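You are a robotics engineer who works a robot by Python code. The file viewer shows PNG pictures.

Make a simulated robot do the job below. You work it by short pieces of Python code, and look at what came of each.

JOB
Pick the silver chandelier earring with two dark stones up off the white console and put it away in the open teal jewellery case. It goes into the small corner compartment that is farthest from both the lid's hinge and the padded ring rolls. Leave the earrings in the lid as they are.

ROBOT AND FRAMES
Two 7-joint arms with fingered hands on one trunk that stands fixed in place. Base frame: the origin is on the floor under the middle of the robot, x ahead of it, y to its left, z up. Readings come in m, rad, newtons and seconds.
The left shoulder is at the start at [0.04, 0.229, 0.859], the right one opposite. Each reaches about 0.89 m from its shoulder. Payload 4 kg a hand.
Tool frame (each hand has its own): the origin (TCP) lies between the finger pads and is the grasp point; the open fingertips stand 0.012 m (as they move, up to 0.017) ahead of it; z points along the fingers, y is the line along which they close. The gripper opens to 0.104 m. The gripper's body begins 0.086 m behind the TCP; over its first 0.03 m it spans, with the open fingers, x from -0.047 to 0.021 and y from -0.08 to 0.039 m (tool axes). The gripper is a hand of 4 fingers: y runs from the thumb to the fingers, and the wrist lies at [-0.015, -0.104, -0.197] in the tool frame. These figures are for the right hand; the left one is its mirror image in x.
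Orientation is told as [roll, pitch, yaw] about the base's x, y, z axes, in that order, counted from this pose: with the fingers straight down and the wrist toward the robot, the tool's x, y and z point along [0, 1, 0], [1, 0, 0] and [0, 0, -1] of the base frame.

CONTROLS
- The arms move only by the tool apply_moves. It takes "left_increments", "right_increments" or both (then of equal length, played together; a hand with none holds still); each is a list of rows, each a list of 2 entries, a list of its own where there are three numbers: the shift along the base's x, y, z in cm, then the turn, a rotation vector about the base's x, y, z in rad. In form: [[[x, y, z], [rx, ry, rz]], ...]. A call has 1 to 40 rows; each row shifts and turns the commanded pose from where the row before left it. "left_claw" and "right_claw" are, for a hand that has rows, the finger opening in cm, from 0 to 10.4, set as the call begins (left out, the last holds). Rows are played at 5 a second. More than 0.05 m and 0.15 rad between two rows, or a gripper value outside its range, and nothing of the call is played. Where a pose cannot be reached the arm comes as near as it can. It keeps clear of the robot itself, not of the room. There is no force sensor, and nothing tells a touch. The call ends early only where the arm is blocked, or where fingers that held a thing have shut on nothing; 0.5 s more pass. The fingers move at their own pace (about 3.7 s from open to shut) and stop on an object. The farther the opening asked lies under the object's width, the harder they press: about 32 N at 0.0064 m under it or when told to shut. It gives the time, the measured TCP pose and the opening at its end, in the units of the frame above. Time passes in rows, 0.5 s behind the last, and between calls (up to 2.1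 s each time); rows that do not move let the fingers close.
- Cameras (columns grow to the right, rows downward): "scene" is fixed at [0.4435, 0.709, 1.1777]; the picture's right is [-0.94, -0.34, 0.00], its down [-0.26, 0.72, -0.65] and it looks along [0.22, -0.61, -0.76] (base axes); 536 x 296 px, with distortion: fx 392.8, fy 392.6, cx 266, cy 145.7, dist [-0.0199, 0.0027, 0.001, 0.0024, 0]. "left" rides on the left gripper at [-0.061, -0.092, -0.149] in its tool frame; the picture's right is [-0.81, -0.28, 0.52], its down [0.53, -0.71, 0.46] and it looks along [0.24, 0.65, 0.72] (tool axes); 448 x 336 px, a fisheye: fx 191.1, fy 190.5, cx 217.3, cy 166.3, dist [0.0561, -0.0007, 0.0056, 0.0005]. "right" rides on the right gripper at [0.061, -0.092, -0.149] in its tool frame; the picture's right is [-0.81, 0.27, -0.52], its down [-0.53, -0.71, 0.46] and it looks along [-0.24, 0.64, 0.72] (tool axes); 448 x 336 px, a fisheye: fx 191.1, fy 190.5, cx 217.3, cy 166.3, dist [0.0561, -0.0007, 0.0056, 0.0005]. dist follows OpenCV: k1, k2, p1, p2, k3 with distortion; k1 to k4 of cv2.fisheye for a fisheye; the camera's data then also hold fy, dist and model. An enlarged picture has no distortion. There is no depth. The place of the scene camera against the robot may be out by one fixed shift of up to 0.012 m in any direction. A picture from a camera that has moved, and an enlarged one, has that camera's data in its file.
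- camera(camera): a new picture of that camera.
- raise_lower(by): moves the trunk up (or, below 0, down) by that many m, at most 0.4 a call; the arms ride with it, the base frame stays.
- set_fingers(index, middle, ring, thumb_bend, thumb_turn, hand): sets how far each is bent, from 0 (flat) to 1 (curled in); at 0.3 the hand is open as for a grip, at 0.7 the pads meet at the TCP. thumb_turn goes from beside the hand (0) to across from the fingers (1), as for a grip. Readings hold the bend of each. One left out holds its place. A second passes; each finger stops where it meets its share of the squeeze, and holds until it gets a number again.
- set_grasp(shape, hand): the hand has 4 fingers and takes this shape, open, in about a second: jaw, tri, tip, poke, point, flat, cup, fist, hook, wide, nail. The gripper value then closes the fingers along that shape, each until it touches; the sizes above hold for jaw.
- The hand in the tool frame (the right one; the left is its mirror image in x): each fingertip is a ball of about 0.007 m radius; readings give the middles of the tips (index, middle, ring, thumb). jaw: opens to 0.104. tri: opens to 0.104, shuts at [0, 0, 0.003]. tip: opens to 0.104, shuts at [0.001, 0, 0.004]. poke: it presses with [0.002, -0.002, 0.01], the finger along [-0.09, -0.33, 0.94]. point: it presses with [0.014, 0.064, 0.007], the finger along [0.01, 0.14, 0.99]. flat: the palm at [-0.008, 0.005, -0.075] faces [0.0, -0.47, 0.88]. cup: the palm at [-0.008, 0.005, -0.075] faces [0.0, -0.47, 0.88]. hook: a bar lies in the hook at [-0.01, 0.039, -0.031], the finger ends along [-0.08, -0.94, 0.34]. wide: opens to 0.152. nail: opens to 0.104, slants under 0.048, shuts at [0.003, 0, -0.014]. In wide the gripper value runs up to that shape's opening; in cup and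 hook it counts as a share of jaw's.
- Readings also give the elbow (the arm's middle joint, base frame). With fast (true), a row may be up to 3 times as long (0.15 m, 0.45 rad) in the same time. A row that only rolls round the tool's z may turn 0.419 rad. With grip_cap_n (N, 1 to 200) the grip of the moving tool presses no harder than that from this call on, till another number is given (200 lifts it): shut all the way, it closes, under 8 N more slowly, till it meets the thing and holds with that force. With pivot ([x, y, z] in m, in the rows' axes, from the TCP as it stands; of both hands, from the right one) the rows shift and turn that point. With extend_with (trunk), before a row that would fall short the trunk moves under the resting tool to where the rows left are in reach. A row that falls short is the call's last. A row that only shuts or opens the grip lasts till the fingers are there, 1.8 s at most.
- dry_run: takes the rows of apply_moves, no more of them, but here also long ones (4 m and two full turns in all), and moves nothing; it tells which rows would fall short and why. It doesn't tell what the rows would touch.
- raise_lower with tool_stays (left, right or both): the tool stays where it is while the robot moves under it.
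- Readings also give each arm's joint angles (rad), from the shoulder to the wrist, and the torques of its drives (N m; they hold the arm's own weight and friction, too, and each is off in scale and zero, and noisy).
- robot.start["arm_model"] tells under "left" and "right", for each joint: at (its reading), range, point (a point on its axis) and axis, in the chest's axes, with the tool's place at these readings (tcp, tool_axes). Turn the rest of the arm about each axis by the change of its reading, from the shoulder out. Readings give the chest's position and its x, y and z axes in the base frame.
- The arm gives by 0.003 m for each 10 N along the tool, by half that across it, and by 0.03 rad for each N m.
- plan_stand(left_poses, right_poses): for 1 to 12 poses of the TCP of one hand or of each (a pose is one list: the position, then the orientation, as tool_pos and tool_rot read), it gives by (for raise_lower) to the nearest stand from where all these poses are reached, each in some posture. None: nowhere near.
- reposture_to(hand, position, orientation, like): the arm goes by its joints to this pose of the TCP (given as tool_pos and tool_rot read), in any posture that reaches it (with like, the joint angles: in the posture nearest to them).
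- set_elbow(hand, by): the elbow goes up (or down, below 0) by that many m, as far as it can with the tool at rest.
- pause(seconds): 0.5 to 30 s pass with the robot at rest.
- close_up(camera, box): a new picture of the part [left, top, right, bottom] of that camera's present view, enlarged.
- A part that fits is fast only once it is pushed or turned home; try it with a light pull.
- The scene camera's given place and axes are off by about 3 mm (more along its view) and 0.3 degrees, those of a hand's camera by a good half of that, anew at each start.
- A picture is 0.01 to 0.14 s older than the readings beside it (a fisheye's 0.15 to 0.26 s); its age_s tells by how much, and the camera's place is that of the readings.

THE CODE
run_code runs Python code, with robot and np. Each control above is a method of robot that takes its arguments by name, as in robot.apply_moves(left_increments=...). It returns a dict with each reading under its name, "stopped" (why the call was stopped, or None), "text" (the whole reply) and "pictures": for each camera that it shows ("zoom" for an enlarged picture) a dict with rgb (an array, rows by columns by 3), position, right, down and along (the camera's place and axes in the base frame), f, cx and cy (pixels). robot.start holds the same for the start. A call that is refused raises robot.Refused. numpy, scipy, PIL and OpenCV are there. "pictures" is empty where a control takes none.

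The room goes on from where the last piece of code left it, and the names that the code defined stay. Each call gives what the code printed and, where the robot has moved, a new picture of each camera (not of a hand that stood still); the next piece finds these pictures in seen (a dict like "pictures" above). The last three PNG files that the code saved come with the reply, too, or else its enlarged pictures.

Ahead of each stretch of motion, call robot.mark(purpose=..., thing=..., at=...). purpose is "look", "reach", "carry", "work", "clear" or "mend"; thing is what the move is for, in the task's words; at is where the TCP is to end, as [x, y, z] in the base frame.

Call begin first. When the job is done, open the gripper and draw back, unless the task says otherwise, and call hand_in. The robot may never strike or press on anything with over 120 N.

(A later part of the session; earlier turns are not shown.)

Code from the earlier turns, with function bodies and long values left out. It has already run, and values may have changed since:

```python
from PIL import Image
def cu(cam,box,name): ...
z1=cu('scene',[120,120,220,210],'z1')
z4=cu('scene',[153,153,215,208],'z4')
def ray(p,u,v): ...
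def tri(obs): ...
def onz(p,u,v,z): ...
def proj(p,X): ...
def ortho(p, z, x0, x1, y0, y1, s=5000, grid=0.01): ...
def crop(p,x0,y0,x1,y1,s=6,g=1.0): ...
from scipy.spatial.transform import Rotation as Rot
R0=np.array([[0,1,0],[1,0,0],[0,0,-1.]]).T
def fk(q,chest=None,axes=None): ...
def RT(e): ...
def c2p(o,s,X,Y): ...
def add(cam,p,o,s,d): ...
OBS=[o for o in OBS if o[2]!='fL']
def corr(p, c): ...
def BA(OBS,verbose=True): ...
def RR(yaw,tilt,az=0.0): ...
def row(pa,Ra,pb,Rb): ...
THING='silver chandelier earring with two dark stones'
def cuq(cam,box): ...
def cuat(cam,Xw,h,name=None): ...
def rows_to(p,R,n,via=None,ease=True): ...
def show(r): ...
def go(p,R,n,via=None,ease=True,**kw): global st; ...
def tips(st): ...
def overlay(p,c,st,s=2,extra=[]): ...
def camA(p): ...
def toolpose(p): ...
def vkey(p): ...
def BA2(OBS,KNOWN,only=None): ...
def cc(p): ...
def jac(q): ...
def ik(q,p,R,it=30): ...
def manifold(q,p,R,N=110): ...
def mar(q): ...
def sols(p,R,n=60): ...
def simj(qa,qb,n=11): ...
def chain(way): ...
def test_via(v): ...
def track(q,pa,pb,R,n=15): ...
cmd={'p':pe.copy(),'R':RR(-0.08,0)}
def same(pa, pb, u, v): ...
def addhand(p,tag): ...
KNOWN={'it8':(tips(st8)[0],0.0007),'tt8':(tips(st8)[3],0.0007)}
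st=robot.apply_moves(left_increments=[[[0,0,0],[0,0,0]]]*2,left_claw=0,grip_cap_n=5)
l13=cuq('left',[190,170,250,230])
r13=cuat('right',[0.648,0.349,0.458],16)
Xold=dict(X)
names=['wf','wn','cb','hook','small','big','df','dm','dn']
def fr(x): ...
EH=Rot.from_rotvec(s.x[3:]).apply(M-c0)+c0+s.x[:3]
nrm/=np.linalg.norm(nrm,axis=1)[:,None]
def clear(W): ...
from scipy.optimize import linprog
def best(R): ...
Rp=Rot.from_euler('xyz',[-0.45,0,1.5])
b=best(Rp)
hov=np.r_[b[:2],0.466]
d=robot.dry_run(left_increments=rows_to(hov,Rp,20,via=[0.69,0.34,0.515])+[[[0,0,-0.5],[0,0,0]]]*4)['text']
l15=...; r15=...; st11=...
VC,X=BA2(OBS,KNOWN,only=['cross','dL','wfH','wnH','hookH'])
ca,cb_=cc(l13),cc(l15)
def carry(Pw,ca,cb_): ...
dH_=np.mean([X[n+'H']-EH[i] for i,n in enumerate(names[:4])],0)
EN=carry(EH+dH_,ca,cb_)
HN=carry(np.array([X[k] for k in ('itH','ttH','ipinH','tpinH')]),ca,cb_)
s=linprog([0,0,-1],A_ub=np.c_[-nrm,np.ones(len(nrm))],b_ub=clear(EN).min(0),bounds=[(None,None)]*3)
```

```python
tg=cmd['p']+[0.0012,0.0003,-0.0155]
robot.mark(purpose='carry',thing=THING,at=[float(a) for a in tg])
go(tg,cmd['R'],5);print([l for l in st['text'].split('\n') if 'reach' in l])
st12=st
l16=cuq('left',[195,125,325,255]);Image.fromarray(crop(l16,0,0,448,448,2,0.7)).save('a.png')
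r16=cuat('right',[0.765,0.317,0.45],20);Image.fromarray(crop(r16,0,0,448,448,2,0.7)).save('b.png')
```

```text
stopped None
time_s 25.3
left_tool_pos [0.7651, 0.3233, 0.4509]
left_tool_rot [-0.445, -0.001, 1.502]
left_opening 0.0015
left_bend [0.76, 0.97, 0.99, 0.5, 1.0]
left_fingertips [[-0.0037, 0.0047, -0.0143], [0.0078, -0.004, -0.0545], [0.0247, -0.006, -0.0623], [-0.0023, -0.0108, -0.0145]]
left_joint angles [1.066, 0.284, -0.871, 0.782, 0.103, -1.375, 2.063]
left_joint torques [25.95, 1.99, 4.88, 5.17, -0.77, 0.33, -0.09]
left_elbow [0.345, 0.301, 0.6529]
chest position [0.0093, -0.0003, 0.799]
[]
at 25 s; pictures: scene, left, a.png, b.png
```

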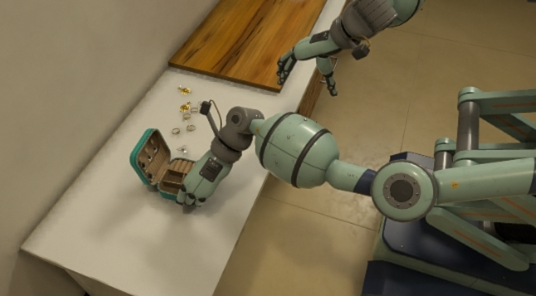

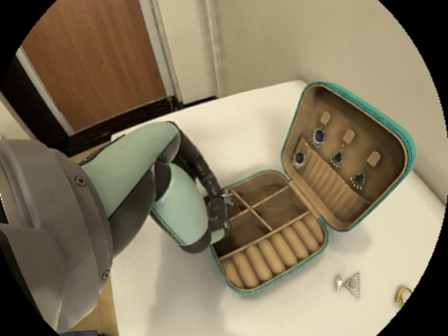

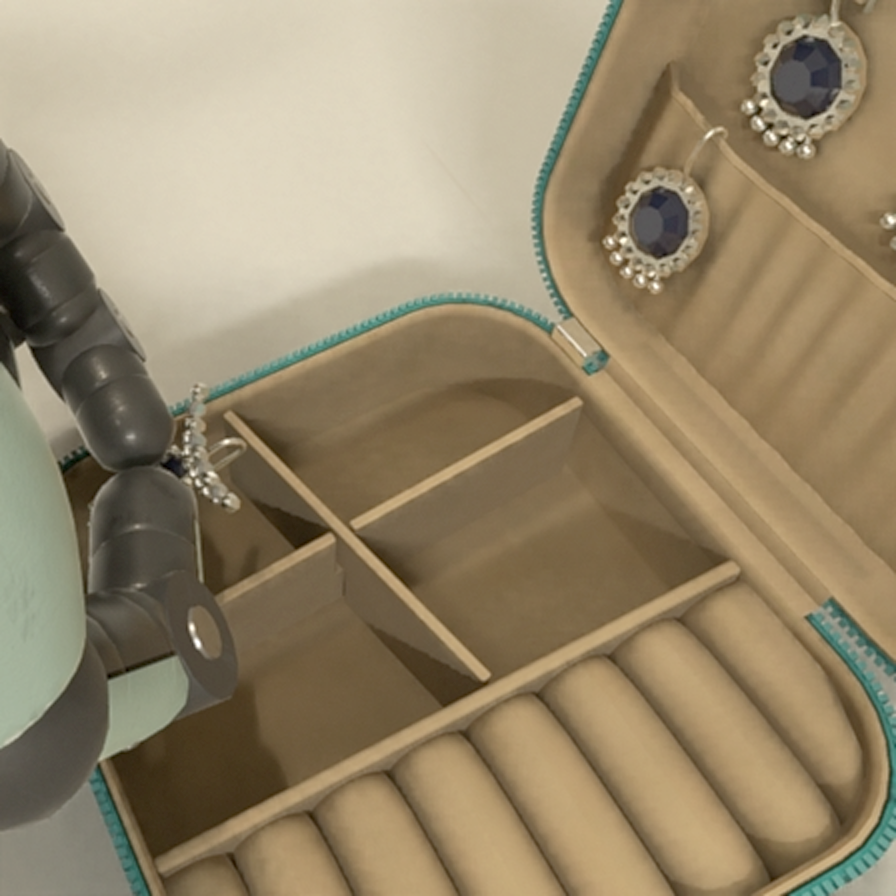

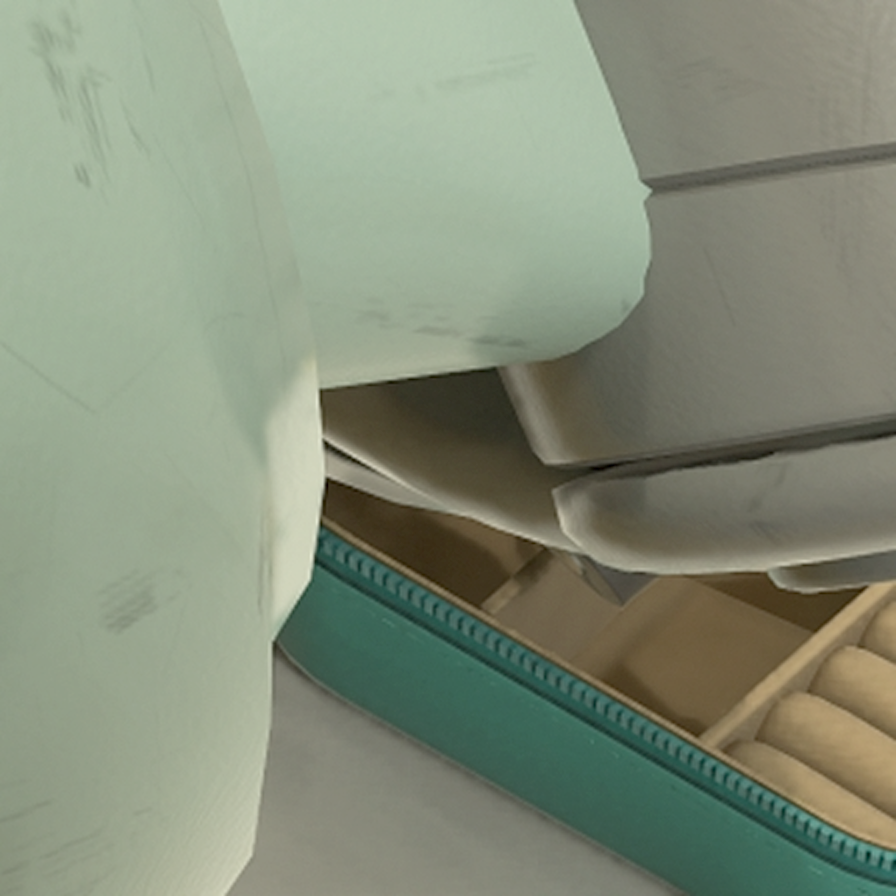

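```python
add('l',l16,(0,0),2,dict(dL=(229,415),cross=(343,531),dH=(581,401),dR=(487,678),rH=(737,568)))
VC,X=BA2(OBS,KNOWN,only=['cross','dL'])
ca,cb_=cc(l13),cc(l16)
poly=np.array([(0.7875,0.305),(0.7799,0.3315),(0.7581,0.3305),(0.7531,0.3293),(0.7485,0.3263),(0.7446,0.3213),(0.7429,0.315),(0.7438,0.2996)])+(X['cross']-Xold['cross'])[:2]
dH_=np.mean([X[n+'H']-EH[i] for i,n in enumerate(names[:4])],0)
EN=carry(EH+dH_,ca,cb_)
for n,e,c in zip(names,EN,clear(EN)): print(n,e,c.min())
print(carry(np.array([X[k] for k in ('itH','ttH','ipinH','tpinH')]),ca,cb_))
s=linprog([0,0,-1],A_ub=np.c_[-nrm,np.ones(len(nrm))],b_ub=clear(EN).min(0),bounds=[(None,None)]*3);print(s.x,clear(EN).min(0))
```

```text
cost 34.027327101601124 152
l [0.341  0.3904 0.9044] [-0.0006  0.0001 -0.0036  0.0001  0.0001 -0.0016]
l [0.341  0.3916 0.8464] [-0.     -0.0008 -0.0018  0.0001 -0.     -0.001 ]
l [0.549  0.3031 0.6244] [-0.001  -0.0024  0.0003  0.0002 -0.001  -0.0006]
l [0.5533 0.298  0.6492] [-0.0009 -0.0011 -0.0011 -0.0003 -0.0003  0.0002]
l [0.5546 0.2985 0.5966] [ 0.0001 -0.0004 -0.0017 -0.0008  0.0005 -0.0009]
l [0.5547 0.3011 0.581 ] [ 0.0007 -0.0016 -0.0023 -0.0008  0.0009 -0.0007]
l [0.7488 0.2326 0.6273] [-0.0014  0.0009 -0.003  -0.0007 -0.0009  0.0023]
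l [0.7506 0.2316 0.6125] [-0.0007 -0.0005 -0.0024 -0.0004 -0.0005 -0.0004]
r [0.4901 0.1253 0.7509] [ 0.0001 -0.0006  0.0028 -0.0032  0.0056  0.0003]
r [0.4902 0.1252 0.751 ] [-0.0001 -0.0005  0.0028 -0.0031  0.0057  0.0001]
r [0.4902 0.1253 0.751 ] [-0.0001 -0.0003  0.0028 -0.0033  0.0055 -0.0003]
r [0.4904 0.1252 0.7513] [-0.0004  0.0002  0.0029 -0.0047  0.005  -0.0007]
r [0.491  0.1262 0.8107] [-0.0006  0.0008  0.0027 -0.0041  0.0053 -0.0017]
s [0.4435 0.709  1.1777] [ 0.0027  0.0021  0.0008 -0.0004  0.0007  0.0009]
cross [0.7892 0.3046 0.4528] [0.0009 0.0007 0.0011]
dL [0.7814 0.3319 0.4523] [0.0009 0.0007 0.001 ]
wf [0.7757 0.3272 0.469 ] 0.004589675582190993
wn [0.7729 0.3083 0.4679] 0.004591085803471908
cb [0.7719 0.3182 0.4665] 0.011627538609978037
hook [0.7785 0.3171 0.4668] 0.005533442801954135
small [0.7674 0.3192 0.4628] 0.012148289163400121
big [0.759  0.3209 0.4559] 0.009970473095728603
df [0.7548 0.3247 0.4521] 0.005095897135310771
dm [0.7537 0.3219 0.4514] 0.006875275327318856
dn [0.7539 0.3187 0.4517] 0.009094971211602213
[[0.7636 0.3272 0.4663]
 [0.7605 0.3117 0.4661]
 [0.7694 0.345  0.469 ]
 [0.7614 0.2901 0.4715]]
[-0.001  -0.0001  0.0046] [0.0055 0.0046 0.0053 0.0051 0.0061 0.0087 0.011  0.0046]
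at 25 s; pictures: none, as the robot has not moved
```

```python
robot.mark(purpose='clear',thing=THING,at=[float(a) for a in cmd['p']])
st=robot.apply_moves(left_increments=[[[0,0,0],[0,0,0]]]*2,left_claw=1.5);show(st)
l17=cuq('left',[190,160,280,250]);Image.fromarray(crop(l17,0,0,448,448,2,0.6)).save('a.png')
```

```text
stopped None
time_s 26.7
left_tool_pos [0.7649, 0.3229, 0.4505]
left_tool_rot [-0.445, -0.001, 1.502]
left_opening 0.0158
left_bend [0.73, 0.93, 0.95, 0.5, 1.0]
left_fingertips [[-0.003, 0.0145, -0.0135], [0.0086, -0.004, -0.0475], [0.0249, -0.0071, -0.0566], [-0.0016, -0.0156, -0.0146]]
left_joint angles [1.068, 0.283, -0.871, 0.773, 0.103, -1.372, 2.061]
left_joint torques [26.21, 1.92, 4.1, 4.46, -0.74, 0.3, -0.04]
left_elbow [0.3448, 0.3025, 0.6523]
chest position [0.0093, -0.0004, 0.799]
at 27 s; pictures: scene, left, a.png
```

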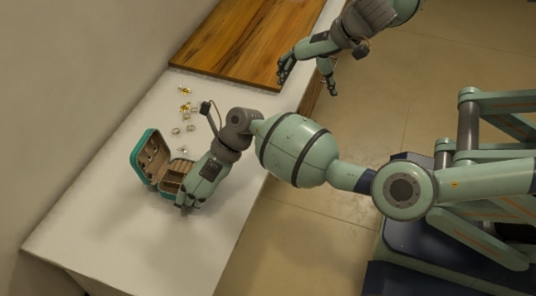

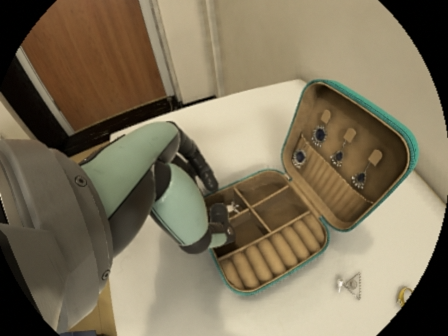

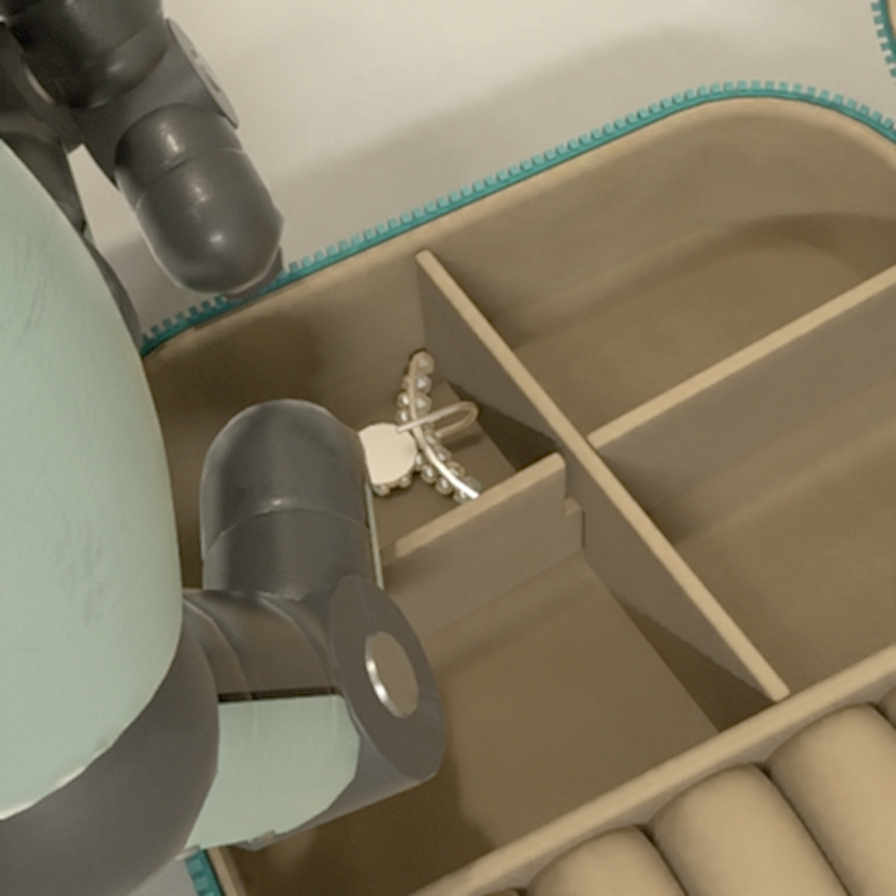

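```python
endp=[0.60,0.35,0.59];Re=Rot.from_euler('xyz',[-0.15,0,0.6]);via=[0.755,0.322,0.58]
pa=cmd['p'].copy();t=np.linspace(0,1,14);sN=0.35*np.sin(t*np.pi/2)+0.65*t*t*(3-2*t)
Ps=np.outer((1-sN)**2,pa)+np.outer(2*sN*(1-sN),via)+np.outer(sN*sN,endp);rv=(Re*cmd['R'].inv()).as_rotvec();sR=sN**1.3
rows=[[[float(a) for a in (Ps[i+1]-Ps[i])*100],[float(a) for a in rv*(sR[i+1]-sR[i])]] for i in range(13)]
d=robot.dry_run(left_increments=rows)['text'];print(d,rows[0])
if d.startswith('every row'):
    robot.mark(purpose='clear',thing=THING,at=endp)
    st=robot.apply_moves(left_increments=rows,left_claw=10.4);show(st)
    f1=cu('scene',[120,120,220,210],'f1');f4=cuq('scene',[153,153,215,208])
    Image.fromarray(np.vstack([np.hstack([z1['rgb'],f1['rgb']]),np.hstack([z4['rgb'],f4['rgb']])])).save('a.png')
    l18=cuat('left',X['cross'],30);Image.fromarray(crop(l18,0,0,448,448,2,0.7)).save('b.png')
```

```text
every row is in reach
left fingertips at the last pose, as now bent (base frame): [[0.613, 0.358, 0.604], [0.588, 0.36, 0.636], [0.575, 0.373, 0.642], [0.586, 0.341, 0.605]] [[-0.15586399087288427, 0.008005934401644765, 1.3424474730148572], [0.0034012116022764756, 0.005929384258740969, -0.019672869829900484]]
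stopped None
time_s 29.8
left_tool_pos [0.5998, 0.3493, 0.5913]
left_tool_rot [-0.145, 0.003, 0.597]
left_opening 0.1004
left_bend [0.33, 0.93, 0.95, 0.3, 0.97]
left_fingertips [[0.0, 0.0538, 0.0038], [0.0076, -0.0038, -0.0467], [0.0249, -0.0071, -0.0566], [0.0004, -0.0598, 0.0023]]
left_joint angles [0.948, 0.949, -0.763, 1.838, 0.709, -1.567, 1.239]
left_joint torques [19.02, 4.86, 9.29, 2.72, -0.58, 0.47, -0.02]
left_elbow [0.2286, 0.4961, 0.6919]
chest position [0.0119, 0.0007, 0.7998]
f1 (294, 536, 3) {'position': array([0.4435, 0.709 , 1.1777]), 'right': array([-0.939 , -0.3439,  0.    ]), 'down': array([-0.2625,  0.7167, -0.646 ]), 'along': array([ 0.2222, -0.6066, -0.7633]), 'f': 1274.6, 'cx': 580.9, 'cy': 83.8, 'age_s': 0.058}
at 30 s; pictures: scene, left, f1.png, a.png, b.png
```

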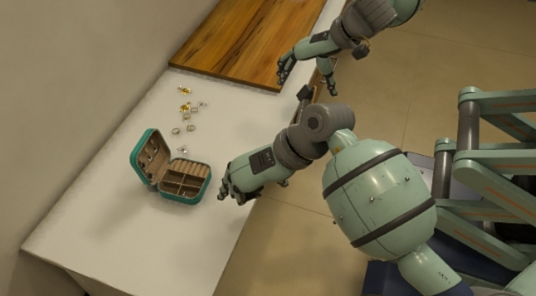

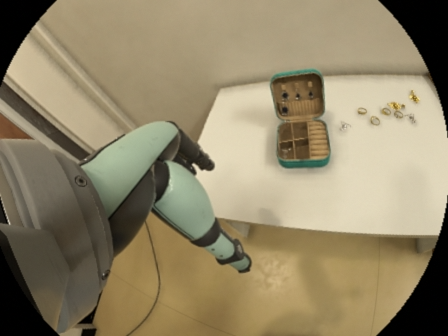

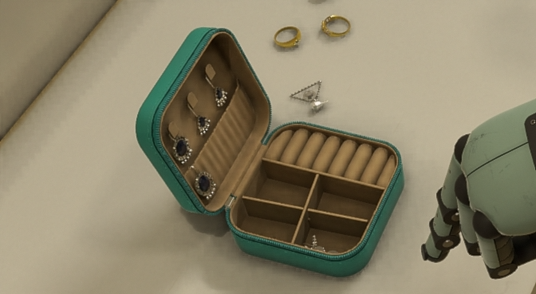

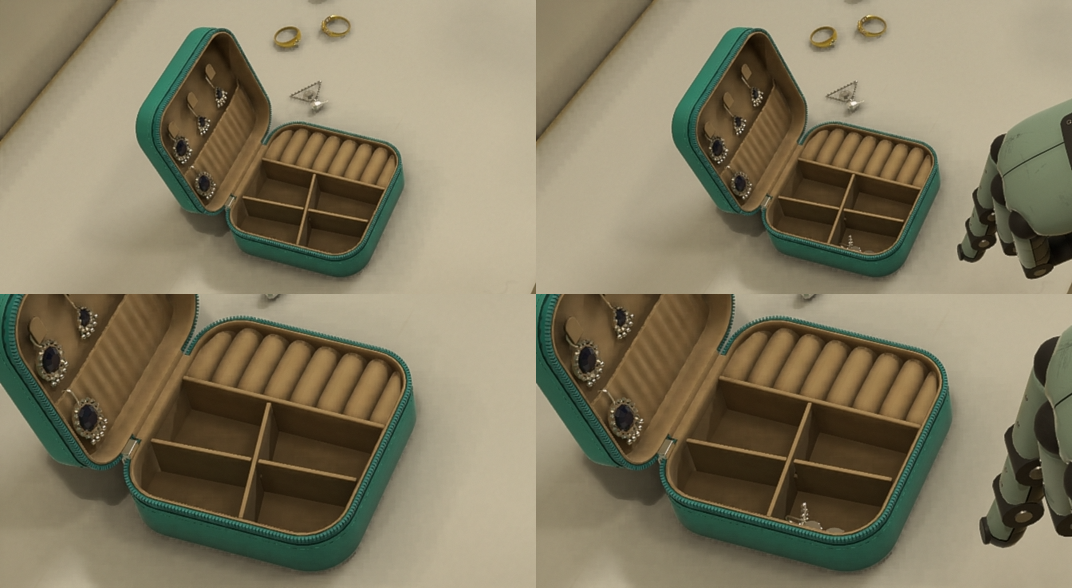

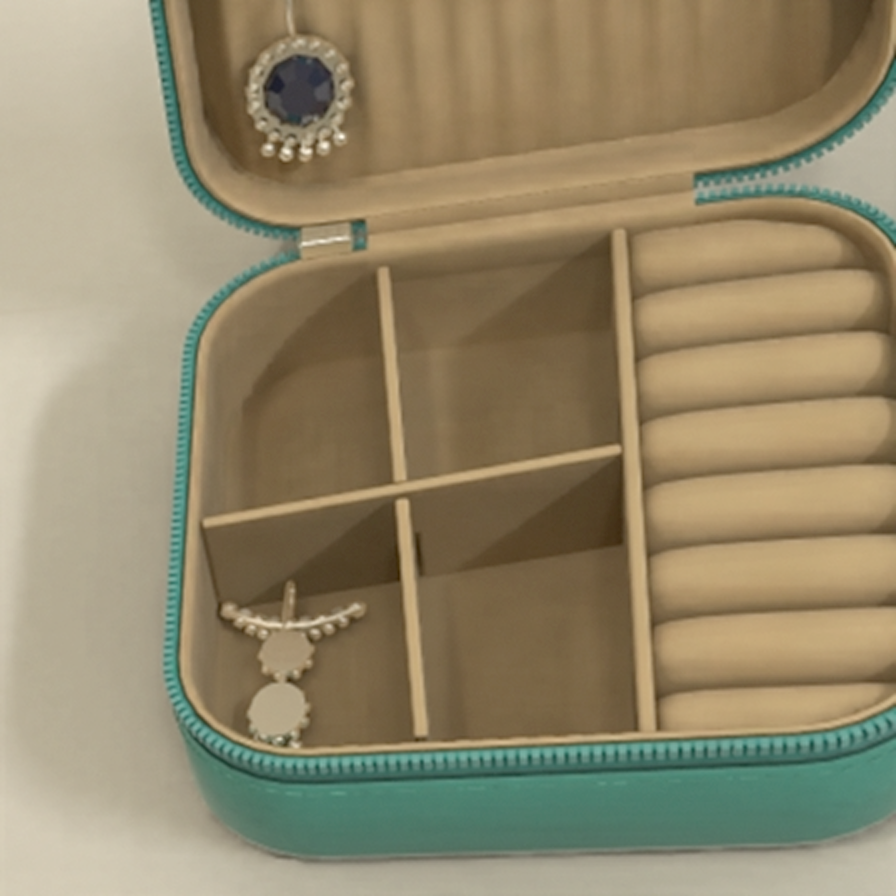

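Request:
hand_in()

```text
Handed in.
```

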